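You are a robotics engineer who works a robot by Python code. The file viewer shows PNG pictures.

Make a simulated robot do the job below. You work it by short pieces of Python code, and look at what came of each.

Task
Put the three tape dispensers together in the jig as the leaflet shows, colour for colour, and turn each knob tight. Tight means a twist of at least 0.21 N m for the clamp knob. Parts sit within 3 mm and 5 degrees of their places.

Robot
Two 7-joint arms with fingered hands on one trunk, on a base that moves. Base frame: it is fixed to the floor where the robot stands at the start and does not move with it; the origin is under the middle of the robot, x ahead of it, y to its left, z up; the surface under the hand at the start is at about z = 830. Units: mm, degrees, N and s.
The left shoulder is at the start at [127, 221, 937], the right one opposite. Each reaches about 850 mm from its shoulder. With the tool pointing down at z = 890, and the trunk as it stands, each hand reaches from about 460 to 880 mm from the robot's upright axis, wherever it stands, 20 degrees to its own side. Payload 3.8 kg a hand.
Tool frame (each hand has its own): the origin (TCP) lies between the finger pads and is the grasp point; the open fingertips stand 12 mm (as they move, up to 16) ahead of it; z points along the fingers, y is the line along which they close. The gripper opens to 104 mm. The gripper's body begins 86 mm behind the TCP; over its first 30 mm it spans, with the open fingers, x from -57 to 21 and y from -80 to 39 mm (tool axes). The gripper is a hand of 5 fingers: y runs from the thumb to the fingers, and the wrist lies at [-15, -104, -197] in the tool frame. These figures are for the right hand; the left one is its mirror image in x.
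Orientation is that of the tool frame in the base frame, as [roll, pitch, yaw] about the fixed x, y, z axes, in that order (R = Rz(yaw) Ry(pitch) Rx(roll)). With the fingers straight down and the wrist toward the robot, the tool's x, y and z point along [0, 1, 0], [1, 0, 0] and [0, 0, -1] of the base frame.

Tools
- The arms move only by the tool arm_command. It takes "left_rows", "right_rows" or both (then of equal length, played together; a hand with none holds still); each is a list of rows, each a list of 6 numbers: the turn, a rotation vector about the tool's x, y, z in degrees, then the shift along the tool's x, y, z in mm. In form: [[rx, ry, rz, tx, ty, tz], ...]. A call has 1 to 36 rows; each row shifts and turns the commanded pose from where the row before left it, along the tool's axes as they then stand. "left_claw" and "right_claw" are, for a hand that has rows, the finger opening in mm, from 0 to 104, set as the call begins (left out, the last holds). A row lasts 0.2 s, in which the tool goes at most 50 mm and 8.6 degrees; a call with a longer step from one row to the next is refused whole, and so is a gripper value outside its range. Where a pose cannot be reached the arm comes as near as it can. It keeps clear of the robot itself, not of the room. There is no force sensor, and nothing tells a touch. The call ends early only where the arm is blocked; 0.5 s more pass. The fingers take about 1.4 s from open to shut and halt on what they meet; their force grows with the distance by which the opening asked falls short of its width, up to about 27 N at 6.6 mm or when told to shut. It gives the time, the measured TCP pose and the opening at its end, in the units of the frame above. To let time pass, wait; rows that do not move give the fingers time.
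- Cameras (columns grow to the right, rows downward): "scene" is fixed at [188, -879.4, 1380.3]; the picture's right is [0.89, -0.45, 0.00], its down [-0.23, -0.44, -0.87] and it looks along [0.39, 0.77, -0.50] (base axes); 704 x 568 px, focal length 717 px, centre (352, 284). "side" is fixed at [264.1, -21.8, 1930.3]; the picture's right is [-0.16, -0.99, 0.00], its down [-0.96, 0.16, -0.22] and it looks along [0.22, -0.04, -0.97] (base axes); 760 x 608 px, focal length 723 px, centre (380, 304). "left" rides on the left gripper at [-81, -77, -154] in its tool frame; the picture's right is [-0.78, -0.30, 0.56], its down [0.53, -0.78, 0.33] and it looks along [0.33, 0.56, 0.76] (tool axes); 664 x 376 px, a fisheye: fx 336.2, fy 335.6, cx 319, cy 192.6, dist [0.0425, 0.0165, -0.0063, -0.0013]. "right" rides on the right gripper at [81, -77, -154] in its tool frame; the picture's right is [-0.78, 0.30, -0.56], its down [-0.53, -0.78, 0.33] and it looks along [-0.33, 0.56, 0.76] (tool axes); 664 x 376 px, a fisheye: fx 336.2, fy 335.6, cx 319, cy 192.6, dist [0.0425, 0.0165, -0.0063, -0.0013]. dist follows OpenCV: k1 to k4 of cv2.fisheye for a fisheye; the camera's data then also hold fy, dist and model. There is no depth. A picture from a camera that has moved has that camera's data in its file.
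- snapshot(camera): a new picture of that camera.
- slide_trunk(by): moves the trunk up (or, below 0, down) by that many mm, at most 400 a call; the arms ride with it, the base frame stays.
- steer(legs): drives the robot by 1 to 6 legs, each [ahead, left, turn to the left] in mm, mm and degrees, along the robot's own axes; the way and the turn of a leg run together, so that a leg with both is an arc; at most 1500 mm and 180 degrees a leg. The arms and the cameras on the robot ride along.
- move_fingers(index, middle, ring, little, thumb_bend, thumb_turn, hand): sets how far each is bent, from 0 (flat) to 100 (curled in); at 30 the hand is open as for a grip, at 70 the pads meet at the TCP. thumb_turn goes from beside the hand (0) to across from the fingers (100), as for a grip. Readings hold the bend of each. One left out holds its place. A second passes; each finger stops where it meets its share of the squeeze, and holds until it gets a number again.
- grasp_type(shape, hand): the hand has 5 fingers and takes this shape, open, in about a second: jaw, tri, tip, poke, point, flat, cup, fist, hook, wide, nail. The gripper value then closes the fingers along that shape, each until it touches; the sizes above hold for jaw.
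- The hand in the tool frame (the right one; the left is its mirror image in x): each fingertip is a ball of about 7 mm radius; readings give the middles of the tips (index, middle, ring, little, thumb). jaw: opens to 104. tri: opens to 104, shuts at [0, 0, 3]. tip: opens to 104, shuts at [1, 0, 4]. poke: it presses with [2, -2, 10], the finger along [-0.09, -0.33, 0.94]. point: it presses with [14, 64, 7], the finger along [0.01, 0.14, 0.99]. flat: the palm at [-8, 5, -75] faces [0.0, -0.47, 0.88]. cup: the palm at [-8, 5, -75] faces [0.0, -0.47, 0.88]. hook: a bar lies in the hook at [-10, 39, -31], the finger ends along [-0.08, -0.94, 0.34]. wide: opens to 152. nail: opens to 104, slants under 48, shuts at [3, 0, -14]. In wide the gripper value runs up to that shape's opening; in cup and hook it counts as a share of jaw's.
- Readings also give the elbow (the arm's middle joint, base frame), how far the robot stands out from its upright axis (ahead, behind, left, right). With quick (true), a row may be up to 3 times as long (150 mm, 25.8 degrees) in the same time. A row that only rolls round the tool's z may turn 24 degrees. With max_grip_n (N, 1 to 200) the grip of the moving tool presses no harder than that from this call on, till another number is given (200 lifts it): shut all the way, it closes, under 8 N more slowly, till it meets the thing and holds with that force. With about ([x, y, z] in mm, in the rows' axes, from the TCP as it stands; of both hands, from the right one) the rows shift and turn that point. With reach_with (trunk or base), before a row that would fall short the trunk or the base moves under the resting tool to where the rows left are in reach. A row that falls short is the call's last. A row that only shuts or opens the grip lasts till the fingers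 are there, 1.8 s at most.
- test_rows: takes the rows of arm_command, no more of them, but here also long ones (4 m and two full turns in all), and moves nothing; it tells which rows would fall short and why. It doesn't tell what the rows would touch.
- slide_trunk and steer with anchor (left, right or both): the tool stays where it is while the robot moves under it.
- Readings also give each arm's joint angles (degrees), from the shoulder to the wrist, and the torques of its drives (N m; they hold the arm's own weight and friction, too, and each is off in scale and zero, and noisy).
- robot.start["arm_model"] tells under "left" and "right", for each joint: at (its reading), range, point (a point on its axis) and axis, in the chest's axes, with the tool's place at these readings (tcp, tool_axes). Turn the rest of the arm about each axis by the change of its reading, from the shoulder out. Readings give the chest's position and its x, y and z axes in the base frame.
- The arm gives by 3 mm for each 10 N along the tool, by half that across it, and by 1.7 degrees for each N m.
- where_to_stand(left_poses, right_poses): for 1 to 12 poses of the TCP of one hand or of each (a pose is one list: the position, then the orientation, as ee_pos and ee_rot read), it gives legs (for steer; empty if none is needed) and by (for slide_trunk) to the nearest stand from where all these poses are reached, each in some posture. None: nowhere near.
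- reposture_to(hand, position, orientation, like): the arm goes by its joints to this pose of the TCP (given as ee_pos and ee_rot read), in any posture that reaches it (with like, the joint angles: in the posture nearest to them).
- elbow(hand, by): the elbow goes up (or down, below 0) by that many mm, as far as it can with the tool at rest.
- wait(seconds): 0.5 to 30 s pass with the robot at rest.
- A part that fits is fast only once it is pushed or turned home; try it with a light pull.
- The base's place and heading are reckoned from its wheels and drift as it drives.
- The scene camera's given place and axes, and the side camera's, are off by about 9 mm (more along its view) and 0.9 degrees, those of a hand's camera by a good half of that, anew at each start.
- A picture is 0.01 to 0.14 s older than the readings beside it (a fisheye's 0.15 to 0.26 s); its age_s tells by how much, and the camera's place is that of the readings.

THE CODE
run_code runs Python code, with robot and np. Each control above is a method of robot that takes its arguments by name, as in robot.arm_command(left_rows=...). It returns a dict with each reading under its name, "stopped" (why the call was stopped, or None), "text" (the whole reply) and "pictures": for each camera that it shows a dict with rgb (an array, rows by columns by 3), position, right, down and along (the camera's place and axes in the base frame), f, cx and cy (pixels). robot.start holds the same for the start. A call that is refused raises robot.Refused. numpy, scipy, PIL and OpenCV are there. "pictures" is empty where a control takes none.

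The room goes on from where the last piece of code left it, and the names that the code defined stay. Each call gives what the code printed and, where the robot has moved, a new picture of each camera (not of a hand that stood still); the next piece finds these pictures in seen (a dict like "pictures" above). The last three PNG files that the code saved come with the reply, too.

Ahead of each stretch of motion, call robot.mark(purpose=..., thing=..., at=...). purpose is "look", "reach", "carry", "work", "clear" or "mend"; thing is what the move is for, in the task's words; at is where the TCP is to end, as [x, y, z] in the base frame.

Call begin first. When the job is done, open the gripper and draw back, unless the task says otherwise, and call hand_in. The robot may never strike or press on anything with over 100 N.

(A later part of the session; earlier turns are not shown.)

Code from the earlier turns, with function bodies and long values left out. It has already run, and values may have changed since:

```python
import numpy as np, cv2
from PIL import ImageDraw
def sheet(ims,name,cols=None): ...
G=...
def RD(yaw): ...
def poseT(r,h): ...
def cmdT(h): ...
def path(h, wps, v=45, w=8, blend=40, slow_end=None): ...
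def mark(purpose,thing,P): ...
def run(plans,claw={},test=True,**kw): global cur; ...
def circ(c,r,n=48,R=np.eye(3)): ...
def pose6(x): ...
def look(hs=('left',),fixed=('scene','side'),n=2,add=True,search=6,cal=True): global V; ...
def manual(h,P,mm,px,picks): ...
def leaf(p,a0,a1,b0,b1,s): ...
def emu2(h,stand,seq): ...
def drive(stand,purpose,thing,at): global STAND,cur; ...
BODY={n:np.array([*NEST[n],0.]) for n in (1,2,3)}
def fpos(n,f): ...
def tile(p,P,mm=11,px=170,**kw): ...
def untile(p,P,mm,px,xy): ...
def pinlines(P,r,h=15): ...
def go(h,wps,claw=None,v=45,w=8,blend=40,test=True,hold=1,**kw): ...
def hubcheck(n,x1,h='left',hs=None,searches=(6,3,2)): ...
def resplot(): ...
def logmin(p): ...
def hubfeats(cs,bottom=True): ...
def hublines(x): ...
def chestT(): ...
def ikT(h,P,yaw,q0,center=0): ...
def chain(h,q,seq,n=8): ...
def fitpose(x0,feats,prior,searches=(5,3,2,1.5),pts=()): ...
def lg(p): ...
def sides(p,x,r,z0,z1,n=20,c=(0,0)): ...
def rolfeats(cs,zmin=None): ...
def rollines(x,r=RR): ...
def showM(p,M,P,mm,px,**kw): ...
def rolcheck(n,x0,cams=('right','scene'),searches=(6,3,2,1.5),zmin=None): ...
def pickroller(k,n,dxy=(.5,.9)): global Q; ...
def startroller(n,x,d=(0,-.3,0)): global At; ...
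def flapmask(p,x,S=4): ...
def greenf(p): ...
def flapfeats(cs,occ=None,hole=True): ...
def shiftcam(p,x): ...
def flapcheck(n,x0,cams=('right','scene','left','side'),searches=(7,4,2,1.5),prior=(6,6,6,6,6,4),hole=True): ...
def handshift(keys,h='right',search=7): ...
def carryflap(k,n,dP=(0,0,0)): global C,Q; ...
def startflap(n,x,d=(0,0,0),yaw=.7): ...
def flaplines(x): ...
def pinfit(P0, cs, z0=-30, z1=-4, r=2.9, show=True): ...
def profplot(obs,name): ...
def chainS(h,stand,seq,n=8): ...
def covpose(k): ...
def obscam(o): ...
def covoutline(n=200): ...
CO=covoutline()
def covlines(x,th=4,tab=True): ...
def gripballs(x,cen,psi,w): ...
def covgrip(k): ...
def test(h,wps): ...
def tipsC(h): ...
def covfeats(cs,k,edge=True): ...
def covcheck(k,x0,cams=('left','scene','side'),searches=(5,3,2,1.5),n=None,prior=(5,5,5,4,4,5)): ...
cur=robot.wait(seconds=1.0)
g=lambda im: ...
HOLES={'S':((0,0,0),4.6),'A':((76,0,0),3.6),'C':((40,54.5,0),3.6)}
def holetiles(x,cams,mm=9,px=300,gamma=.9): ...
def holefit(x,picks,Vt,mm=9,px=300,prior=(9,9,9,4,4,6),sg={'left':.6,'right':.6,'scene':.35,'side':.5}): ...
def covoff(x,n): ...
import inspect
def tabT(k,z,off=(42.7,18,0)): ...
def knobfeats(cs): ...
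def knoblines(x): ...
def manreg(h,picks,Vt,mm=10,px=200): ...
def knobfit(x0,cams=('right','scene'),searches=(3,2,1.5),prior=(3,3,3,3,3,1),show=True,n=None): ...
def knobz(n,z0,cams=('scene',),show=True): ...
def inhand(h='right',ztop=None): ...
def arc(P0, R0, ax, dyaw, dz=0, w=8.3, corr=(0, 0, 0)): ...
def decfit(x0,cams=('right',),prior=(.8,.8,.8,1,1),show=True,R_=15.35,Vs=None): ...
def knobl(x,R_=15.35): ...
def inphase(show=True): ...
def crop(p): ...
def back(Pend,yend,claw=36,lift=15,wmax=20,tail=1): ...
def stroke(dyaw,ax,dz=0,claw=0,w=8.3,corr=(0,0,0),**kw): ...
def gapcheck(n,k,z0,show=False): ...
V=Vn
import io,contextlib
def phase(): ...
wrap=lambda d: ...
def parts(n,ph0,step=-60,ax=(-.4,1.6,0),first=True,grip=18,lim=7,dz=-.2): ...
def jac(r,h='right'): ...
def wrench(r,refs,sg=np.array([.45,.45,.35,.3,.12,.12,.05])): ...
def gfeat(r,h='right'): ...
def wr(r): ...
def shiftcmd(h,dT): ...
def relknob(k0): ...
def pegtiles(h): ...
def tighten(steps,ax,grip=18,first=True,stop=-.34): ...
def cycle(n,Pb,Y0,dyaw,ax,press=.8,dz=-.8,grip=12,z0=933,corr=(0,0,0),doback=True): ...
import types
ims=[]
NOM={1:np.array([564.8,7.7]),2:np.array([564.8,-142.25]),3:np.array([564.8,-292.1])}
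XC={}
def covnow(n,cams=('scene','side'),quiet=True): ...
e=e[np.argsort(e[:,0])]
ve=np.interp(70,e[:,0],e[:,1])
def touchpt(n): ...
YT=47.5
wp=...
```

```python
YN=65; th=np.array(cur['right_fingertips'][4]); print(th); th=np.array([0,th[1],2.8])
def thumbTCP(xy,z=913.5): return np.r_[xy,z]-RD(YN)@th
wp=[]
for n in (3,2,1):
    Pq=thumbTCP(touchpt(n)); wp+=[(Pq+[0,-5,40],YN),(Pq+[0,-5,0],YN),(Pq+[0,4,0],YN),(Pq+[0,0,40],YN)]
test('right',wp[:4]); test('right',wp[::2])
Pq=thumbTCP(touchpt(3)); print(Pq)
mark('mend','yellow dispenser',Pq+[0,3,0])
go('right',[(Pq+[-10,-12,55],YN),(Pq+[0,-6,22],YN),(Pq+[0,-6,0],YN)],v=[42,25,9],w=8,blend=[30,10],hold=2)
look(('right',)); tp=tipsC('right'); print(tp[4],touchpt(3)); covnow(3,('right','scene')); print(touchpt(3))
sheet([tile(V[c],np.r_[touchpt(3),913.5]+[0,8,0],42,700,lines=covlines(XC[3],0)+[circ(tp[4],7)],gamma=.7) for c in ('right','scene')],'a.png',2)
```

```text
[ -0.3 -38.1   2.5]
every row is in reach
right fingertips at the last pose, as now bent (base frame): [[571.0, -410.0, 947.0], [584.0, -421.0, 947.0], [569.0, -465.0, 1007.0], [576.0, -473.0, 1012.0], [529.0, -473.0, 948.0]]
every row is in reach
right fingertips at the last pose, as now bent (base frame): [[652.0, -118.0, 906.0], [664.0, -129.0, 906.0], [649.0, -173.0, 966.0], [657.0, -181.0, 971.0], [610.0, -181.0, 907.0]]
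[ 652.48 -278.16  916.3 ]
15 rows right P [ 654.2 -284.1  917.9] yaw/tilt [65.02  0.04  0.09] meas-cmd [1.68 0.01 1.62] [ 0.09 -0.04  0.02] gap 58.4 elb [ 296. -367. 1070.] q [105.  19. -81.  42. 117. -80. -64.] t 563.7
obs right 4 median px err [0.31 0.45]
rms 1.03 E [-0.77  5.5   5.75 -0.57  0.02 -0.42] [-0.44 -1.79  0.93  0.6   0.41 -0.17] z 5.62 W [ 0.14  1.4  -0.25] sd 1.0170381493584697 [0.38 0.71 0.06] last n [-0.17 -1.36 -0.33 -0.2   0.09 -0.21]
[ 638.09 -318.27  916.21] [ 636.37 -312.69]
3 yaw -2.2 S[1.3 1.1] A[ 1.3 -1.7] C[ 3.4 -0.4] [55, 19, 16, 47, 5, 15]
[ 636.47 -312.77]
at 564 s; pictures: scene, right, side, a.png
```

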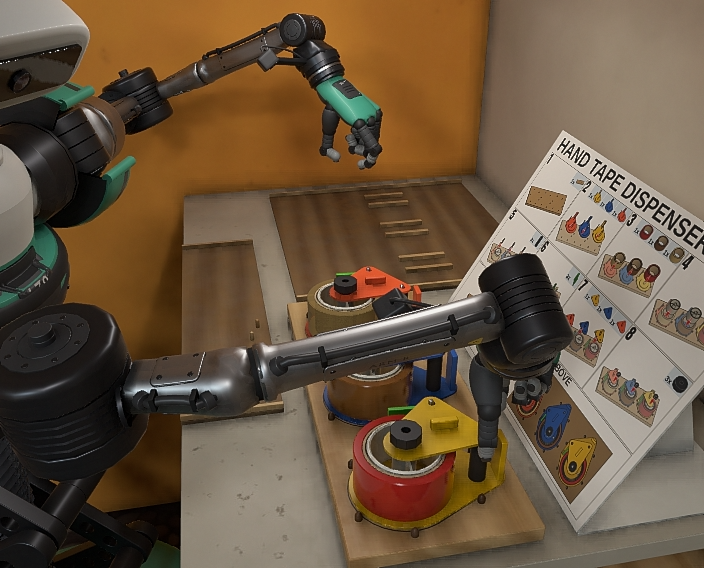

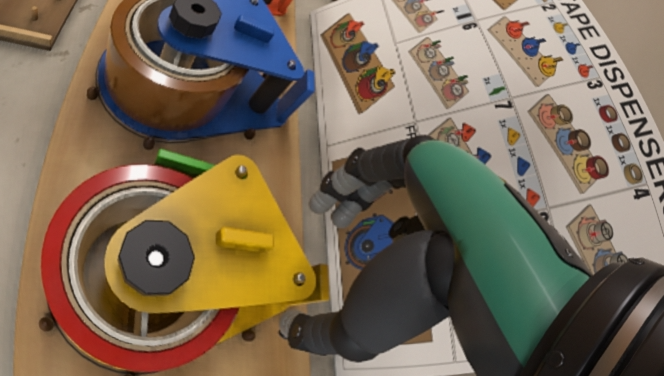

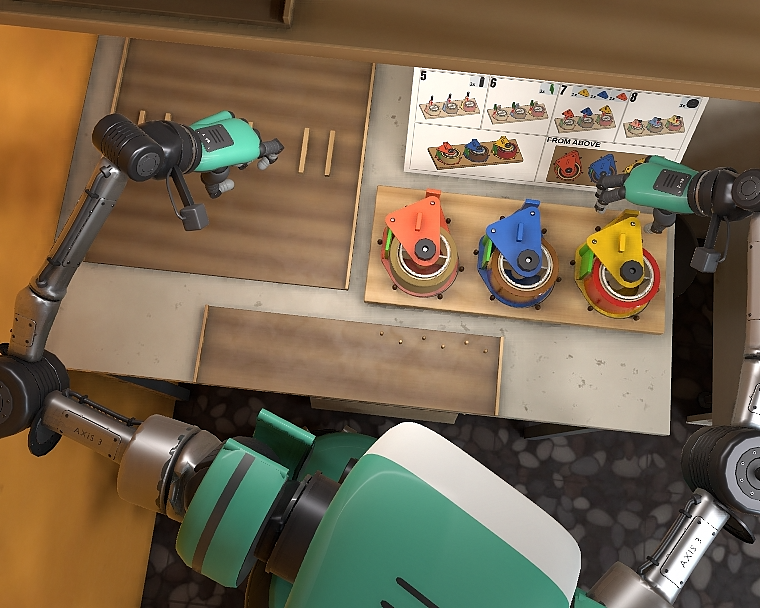

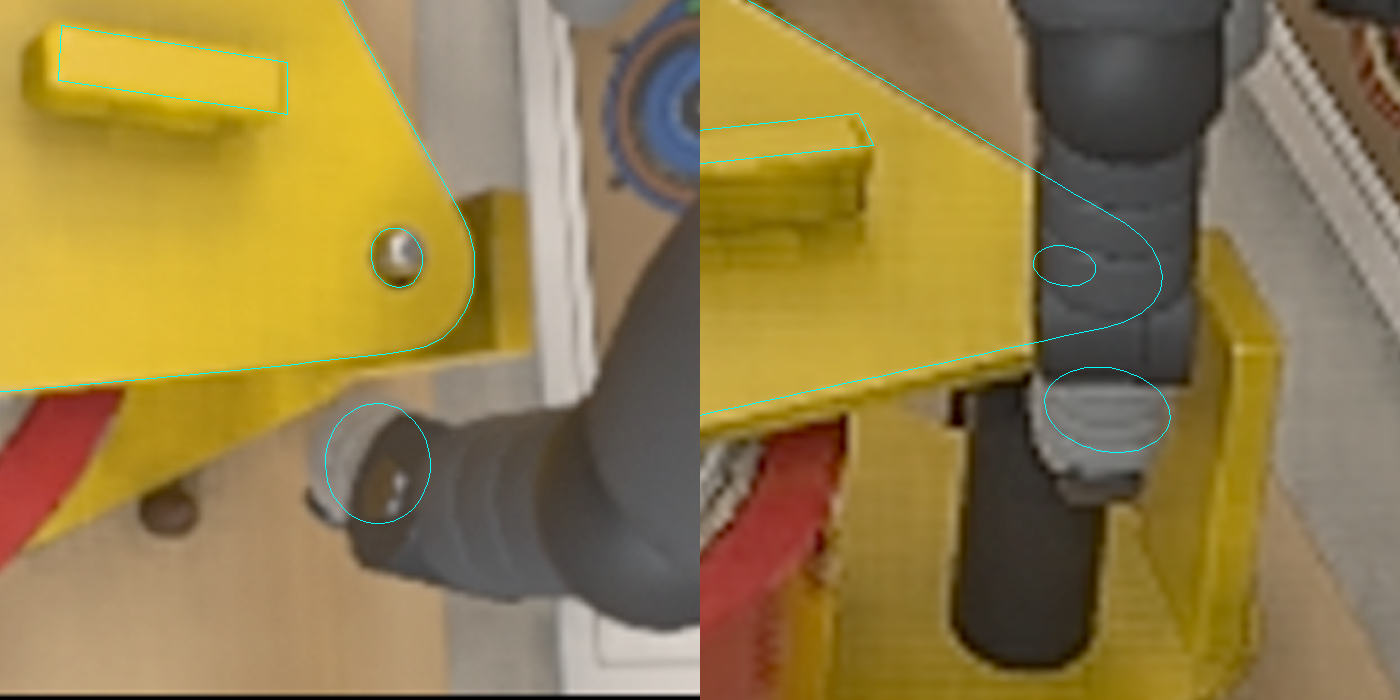

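```python
Pc,Rc=cmdT('right')
run({'right':[(Pc+[-.5,dv,-dz],Rc) for dv,dz in ((1.8,1.4),(3.8,2.2),(5.6,2.2),(7,2.2),(7,2.2))]}); wr(cur)
look(('right',)); tp=tipsC('right'); covnow(3,('right','scene','side')); print(tp[4],touchpt(3))
sheet([tile(V[c],np.r_[touchpt(3),913.5]+[-20,8,0],70,700,lines=covlines(XC[3],0)+[circ(tp[4],7)],gamma=.7) for c in ('right','side')],'a.png',2)
```

```text
5 rows right P [ 653.  -278.5  913.8] yaw/tilt [65.02  0.08  0.18] meas-cmd [ 1.17 -1.46 -0.28] [ 0.18 -0.08  0.02] gap 59.2 elb [ 293. -371. 1070.] q [105.  19. -81.  44. 116. -79. -62.] t 565.0
565.0 yaw 65 F [-0.   0.7 -0.3] M [0.01 0.02 0.05] sd 0.1 d7 -0.01
obs right 3 median px err [0.22 2.09]
rms 1.03 E [-0.77  5.51  5.78 -0.57  0.02 -0.42] [-0.42 -1.89  0.92  0.58  0.4  -0.17] z 5.65 W [ 0.09  1.45 -0.25] sd 1.0162890682391978 [0.37 0.7  0.06] last n [ 0.24 -1.59 -0.89 -0.04  0.01 -0.05]
3 yaw -2.2 S[1.4 1.3] A[ 1.4 -1.7] C[ 3.5 -0.4] [62, 20, 16, 50, 15, 86, 20, 20]
[ 635.97 -312.49  912.39] [ 636.52 -312.75]
at 565 s; pictures: scene, right, side, a.png
```

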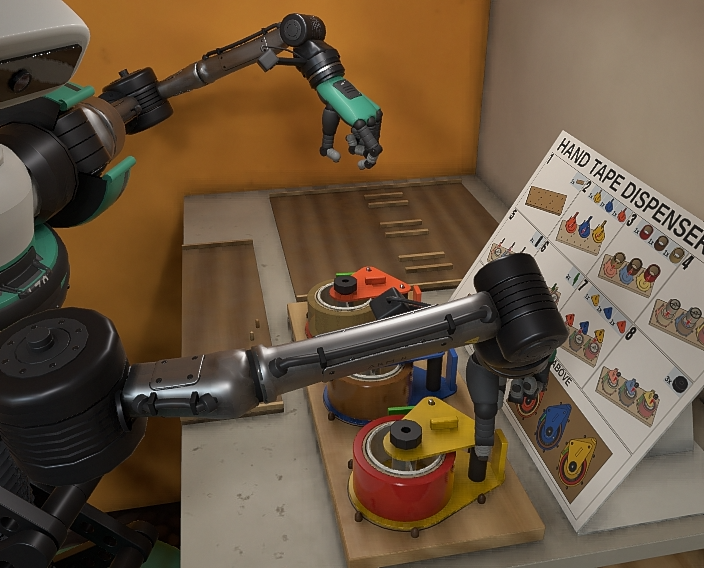

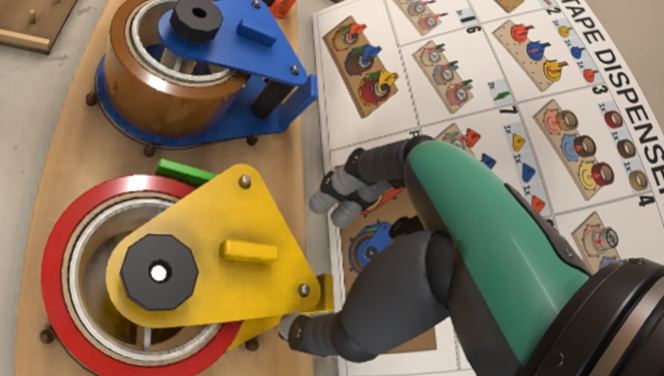

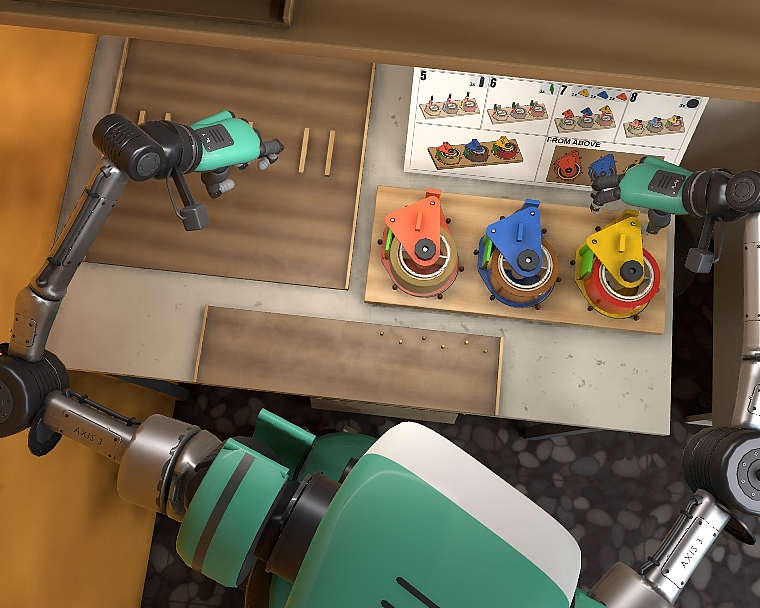

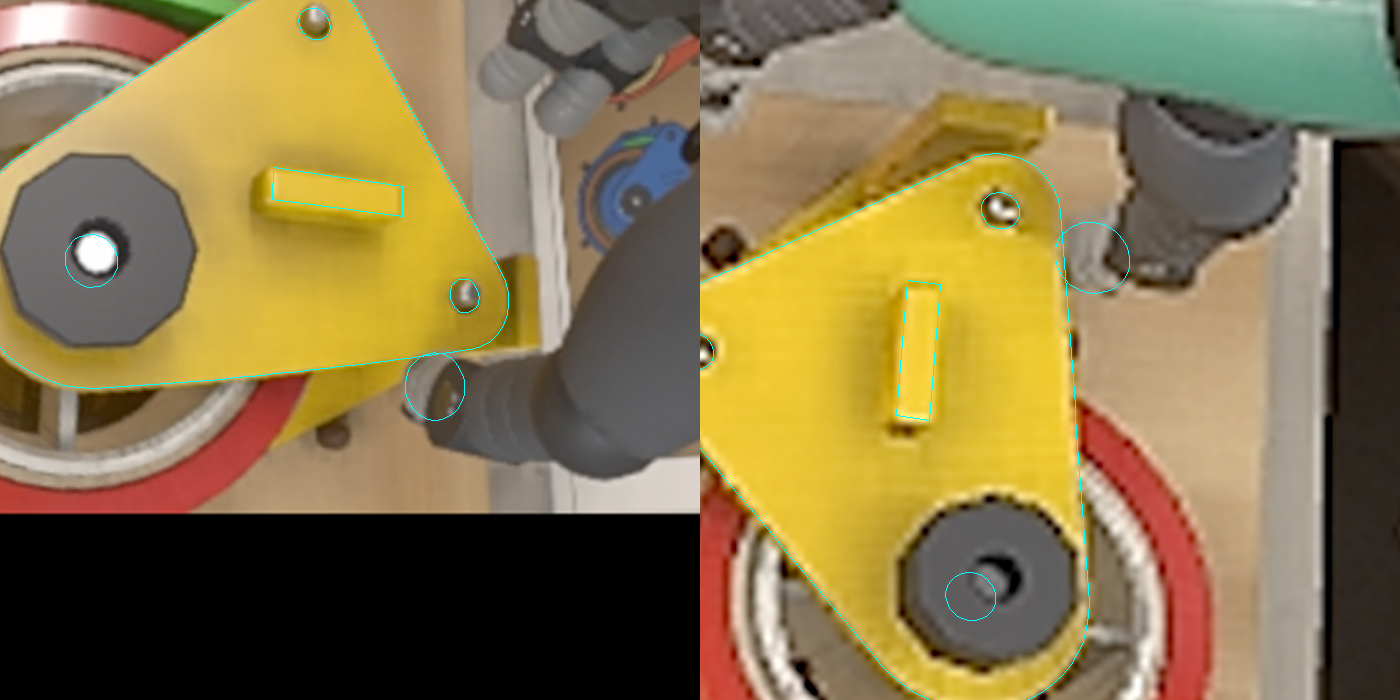

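```python
Pc,Rc=cmdT('right')
run({'right':[(Pc+[-.4,dv,0],Rc) for dv in (1.2,2.5,3.3,3.3)]}); wr(cur)
look(('right',),add=False); tp=tipsC('right'); covnow(3,('scene','side')); print(tp[4],touchpt(3))
sheet([tile(V[c],np.r_[touchpt(3),913.5]+[-20,8,0],70,700,lines=covlines(XC[3],0)+[circ(tp[4],7)],gamma=.7) for c in ('right','side')],'a.png',2)
```

```text
4 rows right P [ 651.7 -274.8  914.5] yaw/tilt [65.02  0.04  0.09] meas-cmd [ 0.33 -1.06  0.32] [ 0.09 -0.04  0.02] gap 62.3 elb [ 295. -374. 1071.] q [105.  19. -81.  45. 116. -79. -62.] t 565.9
565.9 yaw 65 F [ 0.1  2.4 -0.5] M [0.07 0.01 0.05] sd 0.1 d7 0.06
3 yaw -2.0 S[1.5 1.3] A[ 1.5 -1.4] C[ 3.4 -0.2] [46, 16, 83, 18, 20]
[ 635.93 -311.1   911.08] [ 636.7  -312.49]
at 566 s; pictures: scene, right, side, a.png
```

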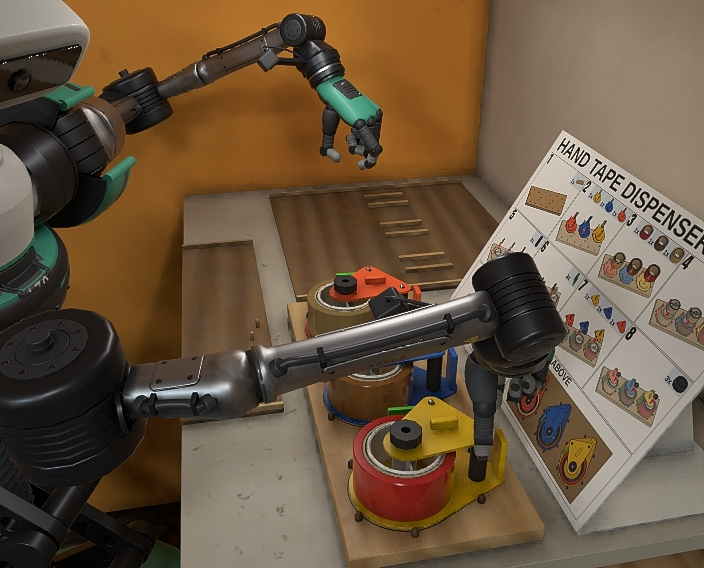

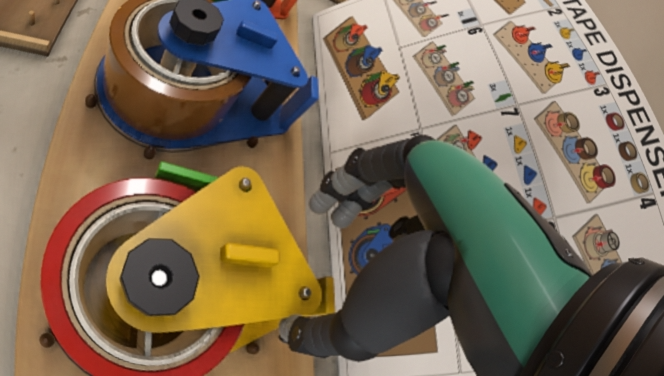

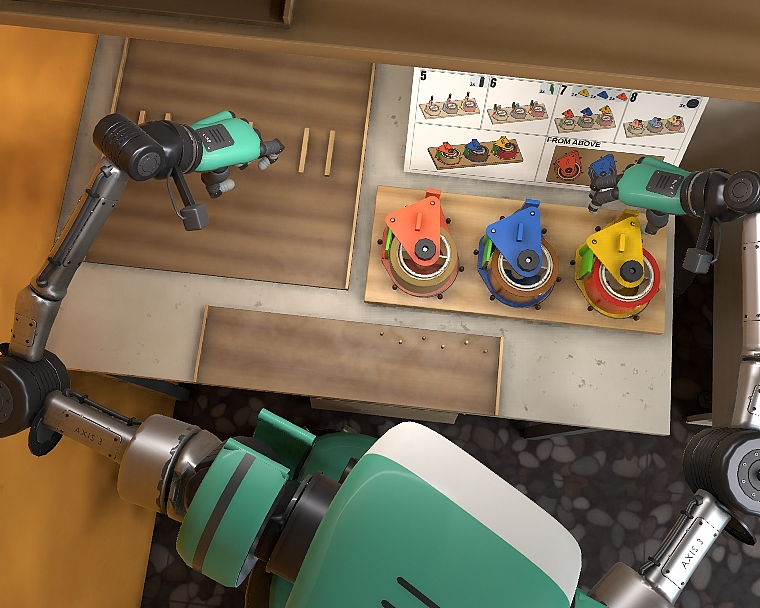

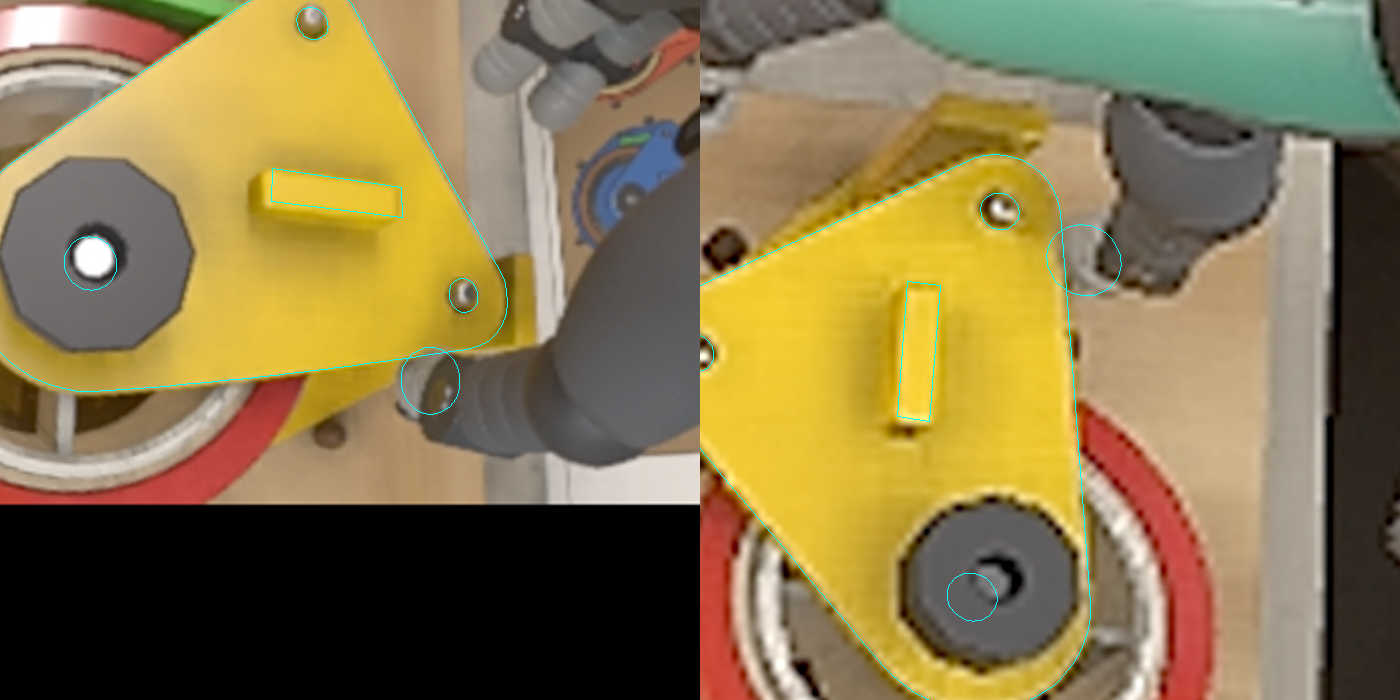

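```python
Pc,Rc=cmdT('right')
run({'right':[(Pc+[0,dv,.3],Rc) for dv in (1.1,2.2,3.0,3.0)]}); wr(cur)
look(('right',),add=False); tp=tipsC('right'); covnow(3,('scene','side')); print(tp[4],touchpt(3),XC[3])
sheet([tile(V[c],np.r_[touchpt(3),913.5]+[-20,8,0],70,700,lines=covlines(XC[3],0)+[circ(tp[4],7)],gamma=.7) for c in ('right','side')],'a.png',2)
```

```text
4 rows right P [ 651.7 -271.5  915.3] yaw/tilt [65.22  0.04  0.09] meas-cmd [ 0.24 -0.76  0.82] [ 0.09 -0.04  0.22] gap 61.2 elb [ 295. -370. 1067.] q [105.  19. -81.  45. 116. -78. -62.] t 567.0
567.0 yaw 65 F [ 0.   4.4 -0. ] M [-0.   -0.01 -0.11] sd 0.1 d7 0.23
3 yaw -1.3 S[1.7 2. ] A[1.7 0.3] C[2.9 1.1] [63, 16, 86, 20, 20]
[ 635.97 -307.86  911.88] [ 637.13 -310.82] [ 566.48 -290.1   916.69   -1.92    0.5    -1.27]
at 567 s; pictures: scene, side, a.png
```

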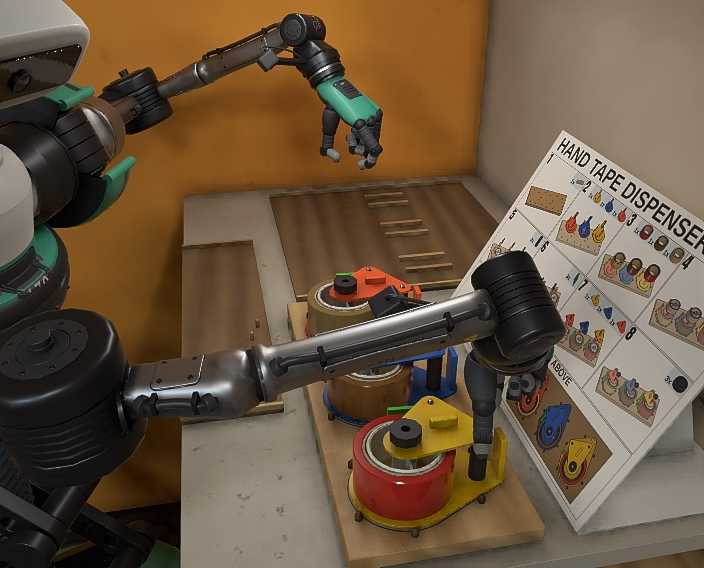

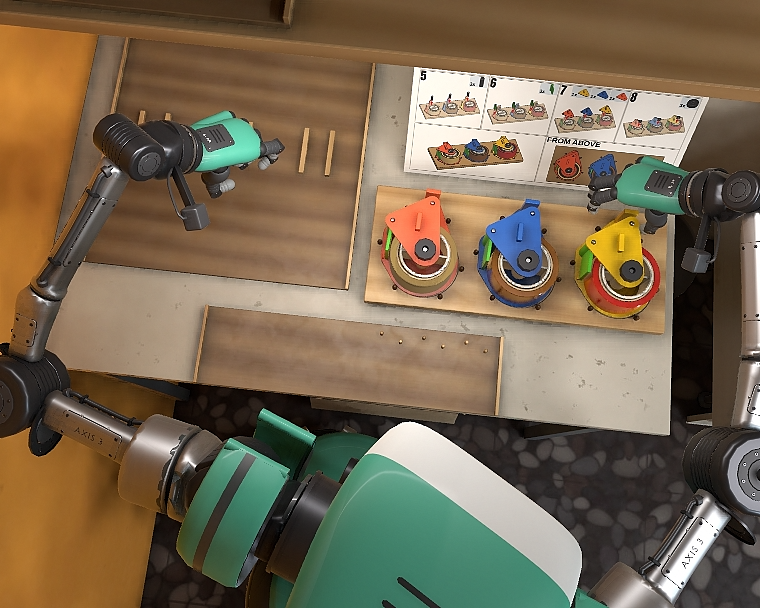

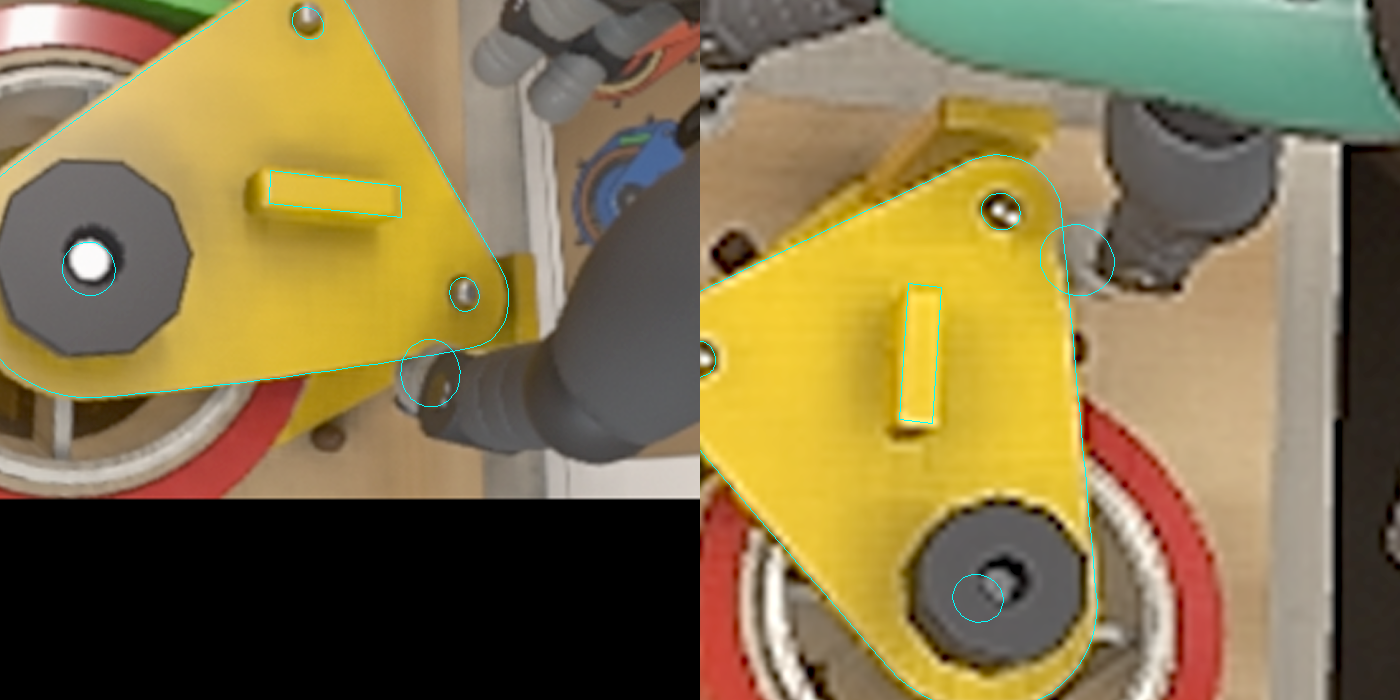

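```python
Pc,Rc=cmdT('right'); Pm,Rm=poseT(cur,'right'); off=Pm-Pc
A3=np.array([642.2,-294.0]); Pl=thumbTCP(A3+[0,-8-7.5-4.5],875)-off*[1,1,0]; print(Pc,Pl)
mark('mend','yellow dispenser',Pl+[0,11,0])
go('right',[(np.r_[Pc[0]+2,Pl[1]-1,Pc[2]],YN),(Pl+[0,-1,15],YN),(Pl,YN)],v=[6,12,7],blend=[3,6],hold=2); wr(cur)
look(('right',),add=False); tp=tipsC('right'); covnow(3,('scene','side')); print(tp[4],XC[3])
sheet([tile(V[c],np.r_[A3,890],75,700,lines=[circ(np.r_[A3,875],8),circ(tp[4],7)],gamma=.7) for c in ('right','scene')],'a.png',2)
```

```text
[ 651.41 -270.73  914.43] [ 658.06 -278.71  877.8 ]
9 rows right P [ 658.3 -278.9  878.4] yaw/tilt [65.02  0.08  0.18] meas-cmd [ 0.22 -0.18  0.55] [ 0.18 -0.08  0.02] gap 59.7 elb [ 297. -362. 1054.] q [101.  18. -80.  41. 115. -77. -66.] t 568.9
568.9 yaw 65 F [-0.3  0.1  0.4] M [-0.05  0.01  0.02] sd 0.1 d7 -0.02
3 yaw -1.2 S[1.2 1. ] A[ 1.2 -0.7] C[2.3 0.1] [48, 1, 16, 86, 17, 20]
[ 642.71 -312.78  875.42] [ 565.99 -291.12  916.44   -1.24    0.83   -1.23]
at 569 s; pictures: scene, right, side, a.png
```

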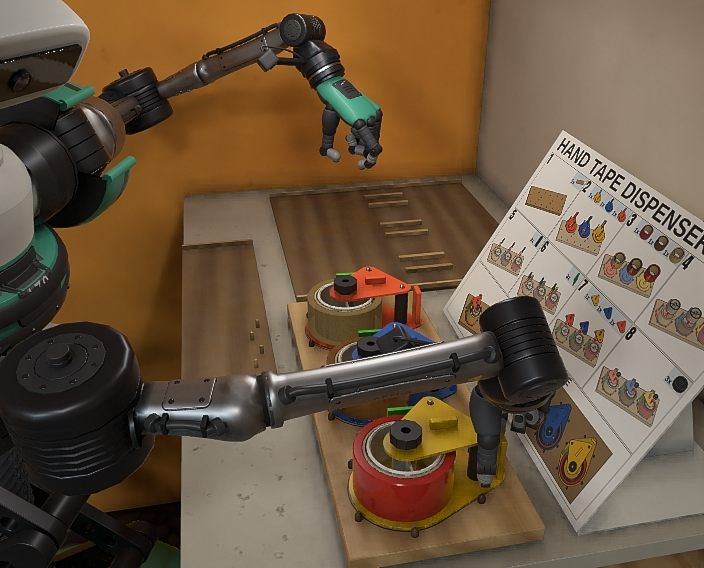

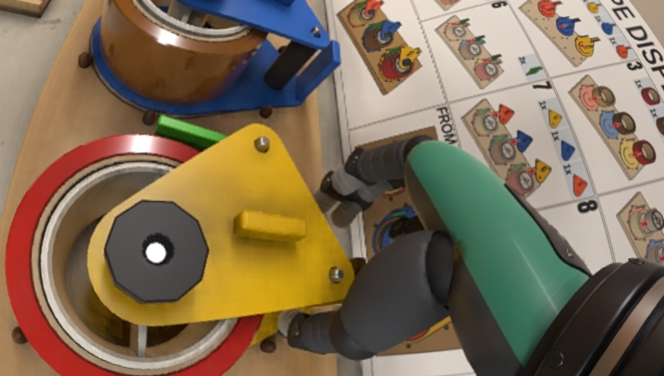

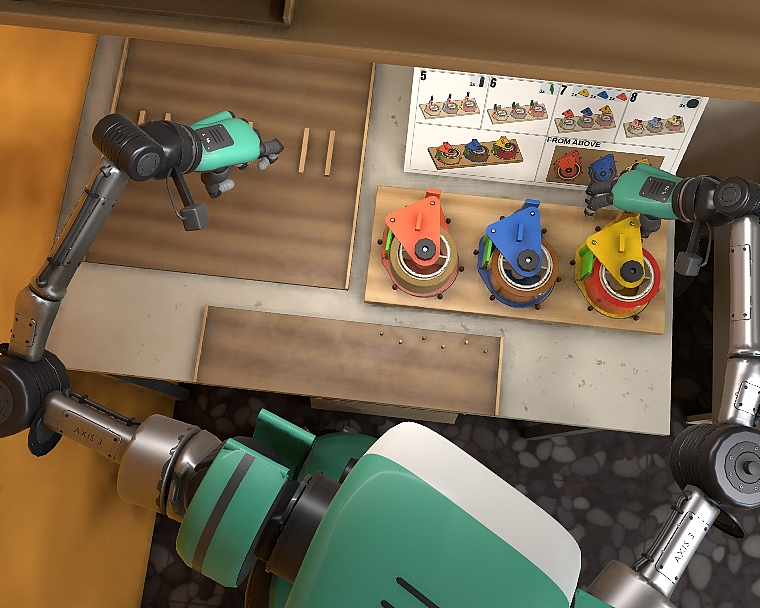

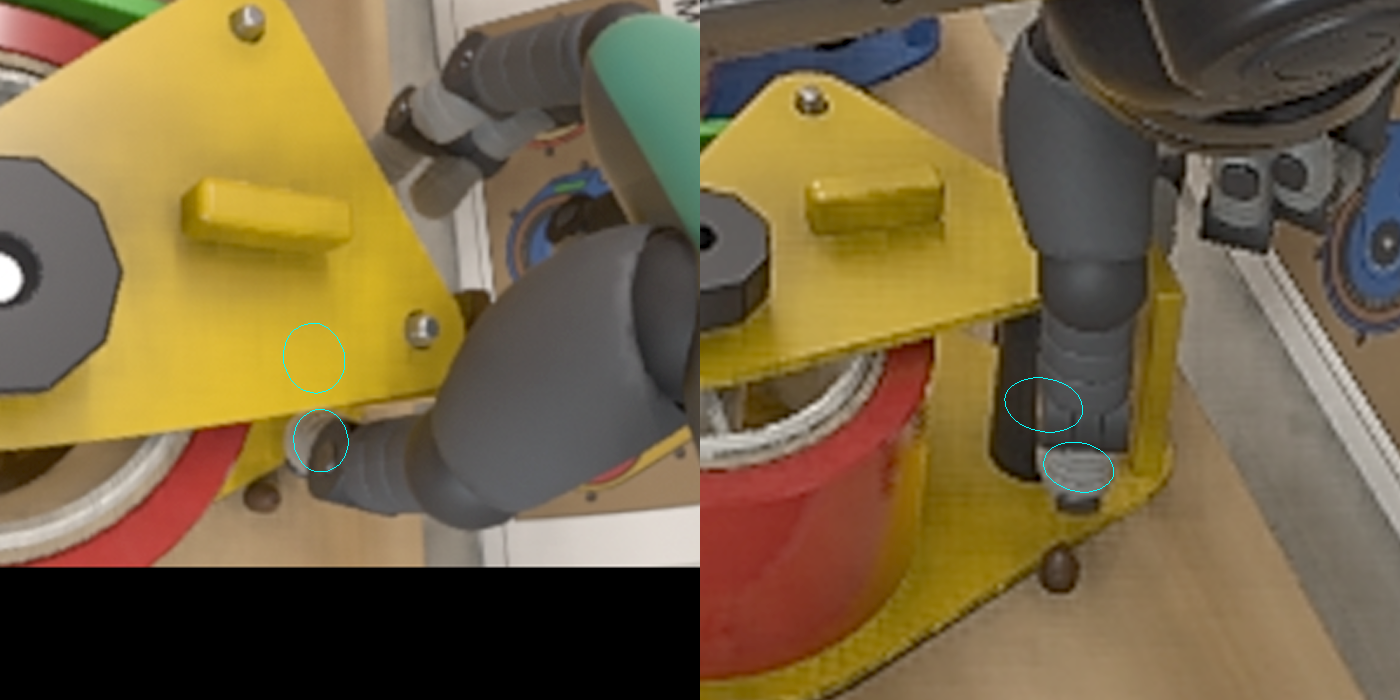

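```python
def pinoffs(ns=(1,2,3),cams=('side','scene')):
    ims=[]
    for c in cams:
        for n in ns:
            for f,loc in (('A',(76,0)),('C',(40,54.5))):
                Pn=np.r_[NOM[n]+loc,917]
                im=tile(V[c],Pn,10,250,lines=[circ(Pn,2.75),circ(Pn-[0,0,1.5],3.6)],gamma=.9); ImageDraw.Draw(im).text((3,3),f'{c} {n}{f}',fill=(255,255,255)); ims.append(im)
    return ims
im0=pinoffs((3,))
Pc,Rc=cmdT('right')
run({'right':[(Pc+[-1,dv,0],Rc) for dv in (2,4.5,6.5,8,9,9)]}); wr(cur)
look(('right',),add=False); tp=tipsC('right'); covnow(3,('scene','side')); print(tp[4],XC[3])
sheet(im0+pinoffs((3,)),'a.png',4)
```

```text
6 rows right P [ 657.4 -271.8  878.1] yaw/tilt [65.02 -0.01  0.22] meas-cmd [ 0.38 -2.05  0.25] [0.22 0.01 0.02] gap 60.7 elb [ 299. -367. 1051.] q [101.  18. -80.  43. 115. -76. -64.] t 570.6
570.6 yaw 65 F [ 0.3  2.5 -0.6] M [ 0.03  0.02 -0.01] sd 0.1 d7 0.1
3 yaw -0.7 S[1.5 1. ] A[1.5 0.1] C[2.1 0.5] [52, 16, 74, 13, 20]
[ 642.05 -307.38  875.01] [ 566.31 -291.11  916.29   -1.25    0.84   -0.68]
at 571 s; pictures: scene, right, side, a.png
```

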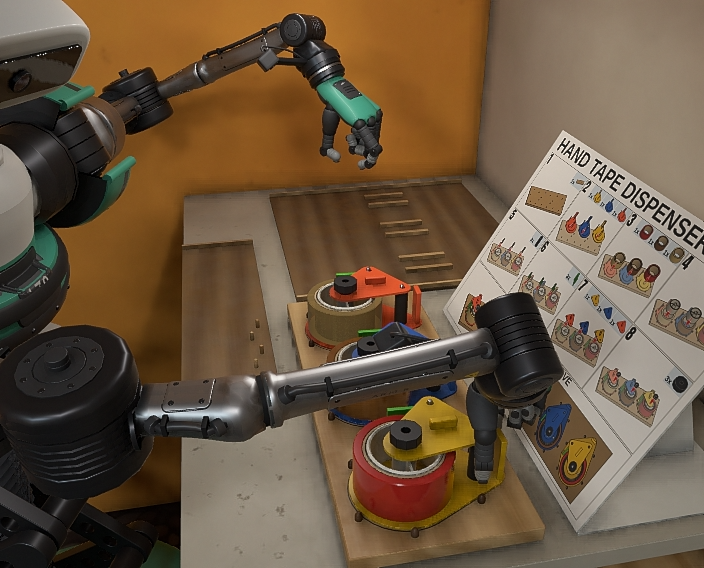

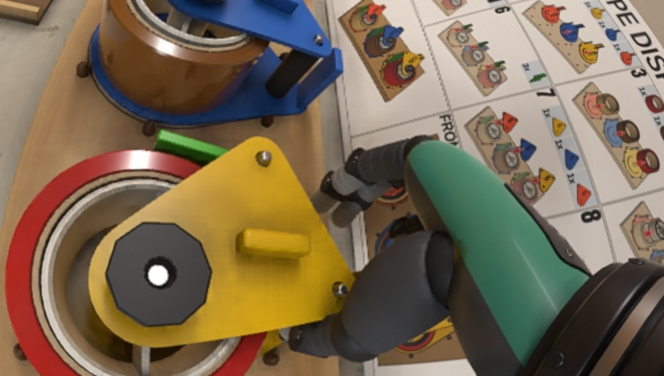

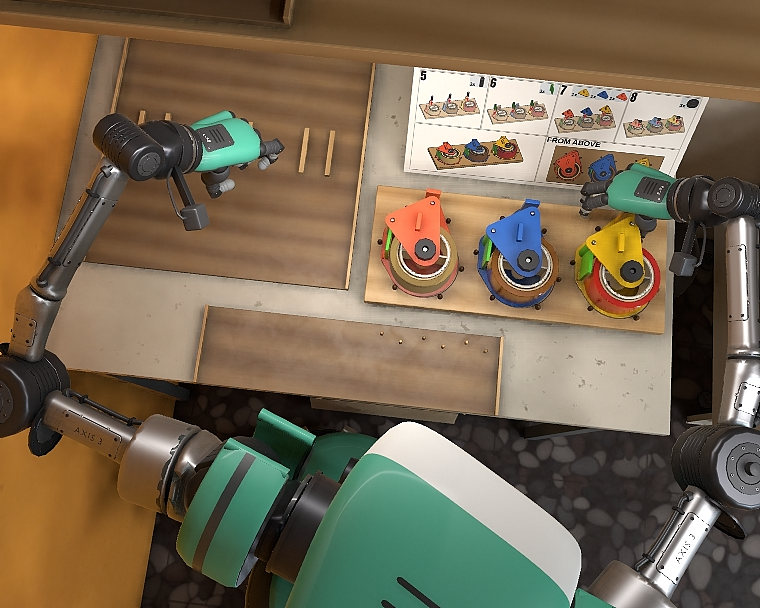

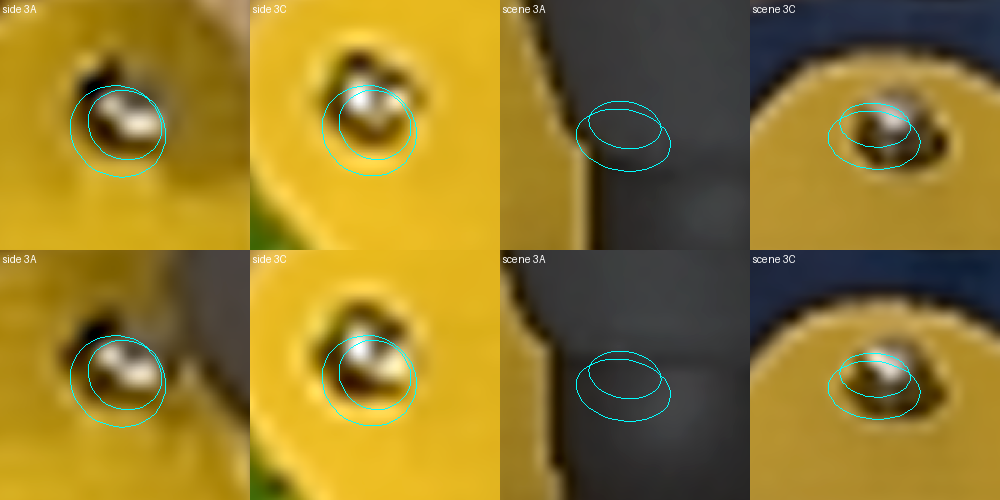

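```python
Pc,Rc=cmdT('right'); Pend3=Pc.copy()
def nudge(n,extra=0):
    Pc,Rc=cmdT('right'); Pe=Pend3+np.r_[NOM[n]-NOM[3],0]+[0,.5+extra,0]; P0=Pe+[0,-14,0]
    mark('mend',{1:'red',2:'blue'}[n]+' dispenser',Pe)
    p=path('right',[(Pc+[0,-12,0],YN),(Pc+[0,-13,78],YN),(P0+[0,0,78],YN),(P0+[0,0,30],YN),(P0,YN)],[8,25,40,22,12],8,[3,22,22,5])
    run({'right':p+[(P0+[0,dv,0],RD(YN)) for dv in (1.5,4.5,7.5,10,12,13.3,14,14)]}); wr(cur)
    look(('right',),add=False); covnow(n,('scene','side')); print(tipsC('right')[4],XC[n])
im0=pinoffs((2,)); nudge(2)
sheet(im0+pinoffs((2,)),'a.png',4)
```

```text
22 rows right P [ 657.4 -121.4  877.5] yaw/tilt [65.02 -0.01  0.22] meas-cmd [ 0.35 -2.02 -0.35] [0.22 0.01 0.02] gap 62.5 elb [ 320. -329. 1055.] q [101.  10. -84.  56. 110. -66. -46.] t 575.5
575.5 yaw 65 F [ 0.4  4.2 -0.5] M [ 0.  0. -0.] sd 0.1 d7 0.13
2 yaw -0.2 S[2.  0.4] A[2.  0.1] C[2.2 0.2] [77, 17, 108, 11, 20]
[ 641.73 -157.86  873.81] [ 566.85 -141.88  916.16   -0.75    0.75   -0.19]
at 575 s; pictures: scene, right, side, a.png
```

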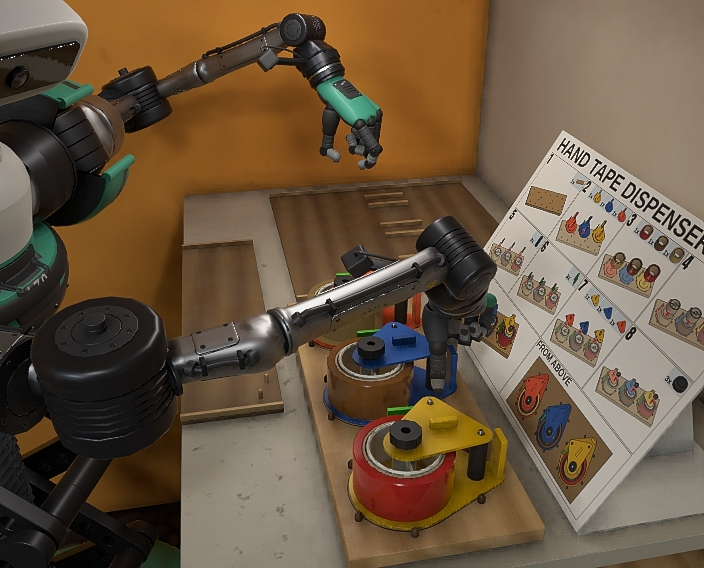

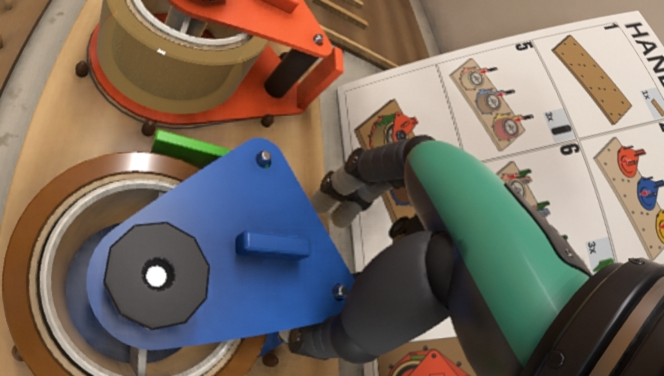

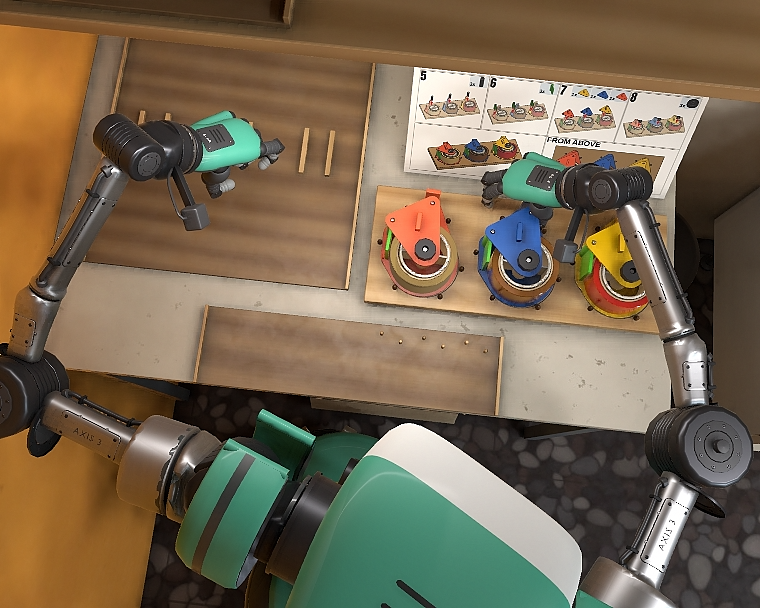

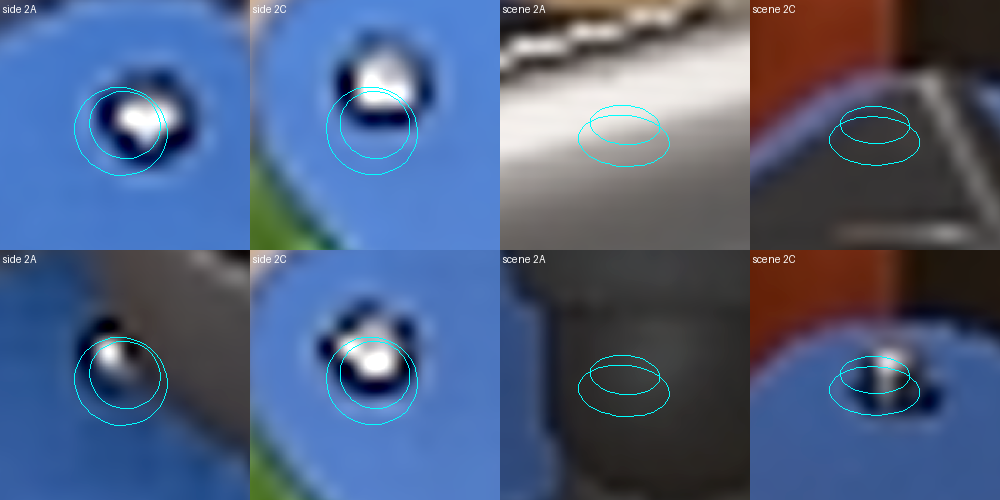

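```python
print(poseT(cur,'right'))
im0=pinoffs((1,))
print(covnow(1))
sheet(im0,'a.png',4)
```

```text
(array([ 657.41, -121.38,  877.45]), array([[-0.91,  0.42, -0.  ],
       [ 0.42,  0.91,  0.  ],
       [ 0.  ,  0.  , -1.  ]]))
1 yaw -3.3 S[1.2 1.8] A[ 1.1 -2.6] C[ 4.2 -0.6] [60, 20, 20]
[565.98   9.46 915.38  -0.82   0.04  -3.28]
at 575 s; pictures: a.png
```

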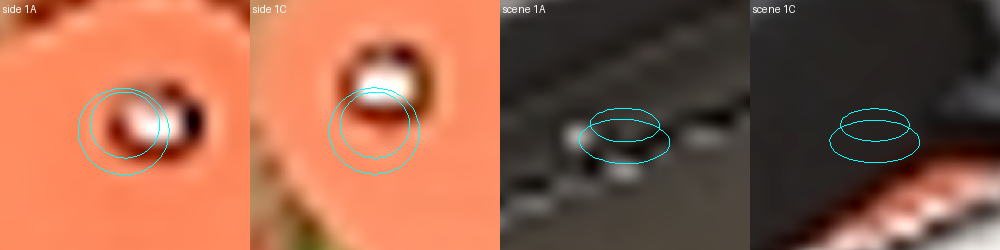

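```python
nudge(1); sheet(im0+pinoffs((1,)),'a.png',4)
```

```text
22 rows right P [657.8  28.5 878. ] yaw/tilt [65.02 -0.05  0.13] meas-cmd [ 0.77 -2.1   0.15] [0.13 0.05 0.02] gap 62.0 elb [ 347. -241. 1060.] q [104.  -8. -88.  48. 108. -60. -35.] t 580.4
580.4 yaw 65 F [ 0.7  4.2 -0.9] M [-0.05 -0.03 -0.08] sd 0.09 d7 0.15
1 yaw -1.3 S[1.3 1.2] A[ 1.3 -0.5] C[2.6 0.3] [55, 15, 63, 7, 20]
[642.24  -8.04 875.18] [566.14   8.94 915.5   -0.86  -0.03  -1.3 ]
at 580 s; pictures: scene, right, side, a.png
```

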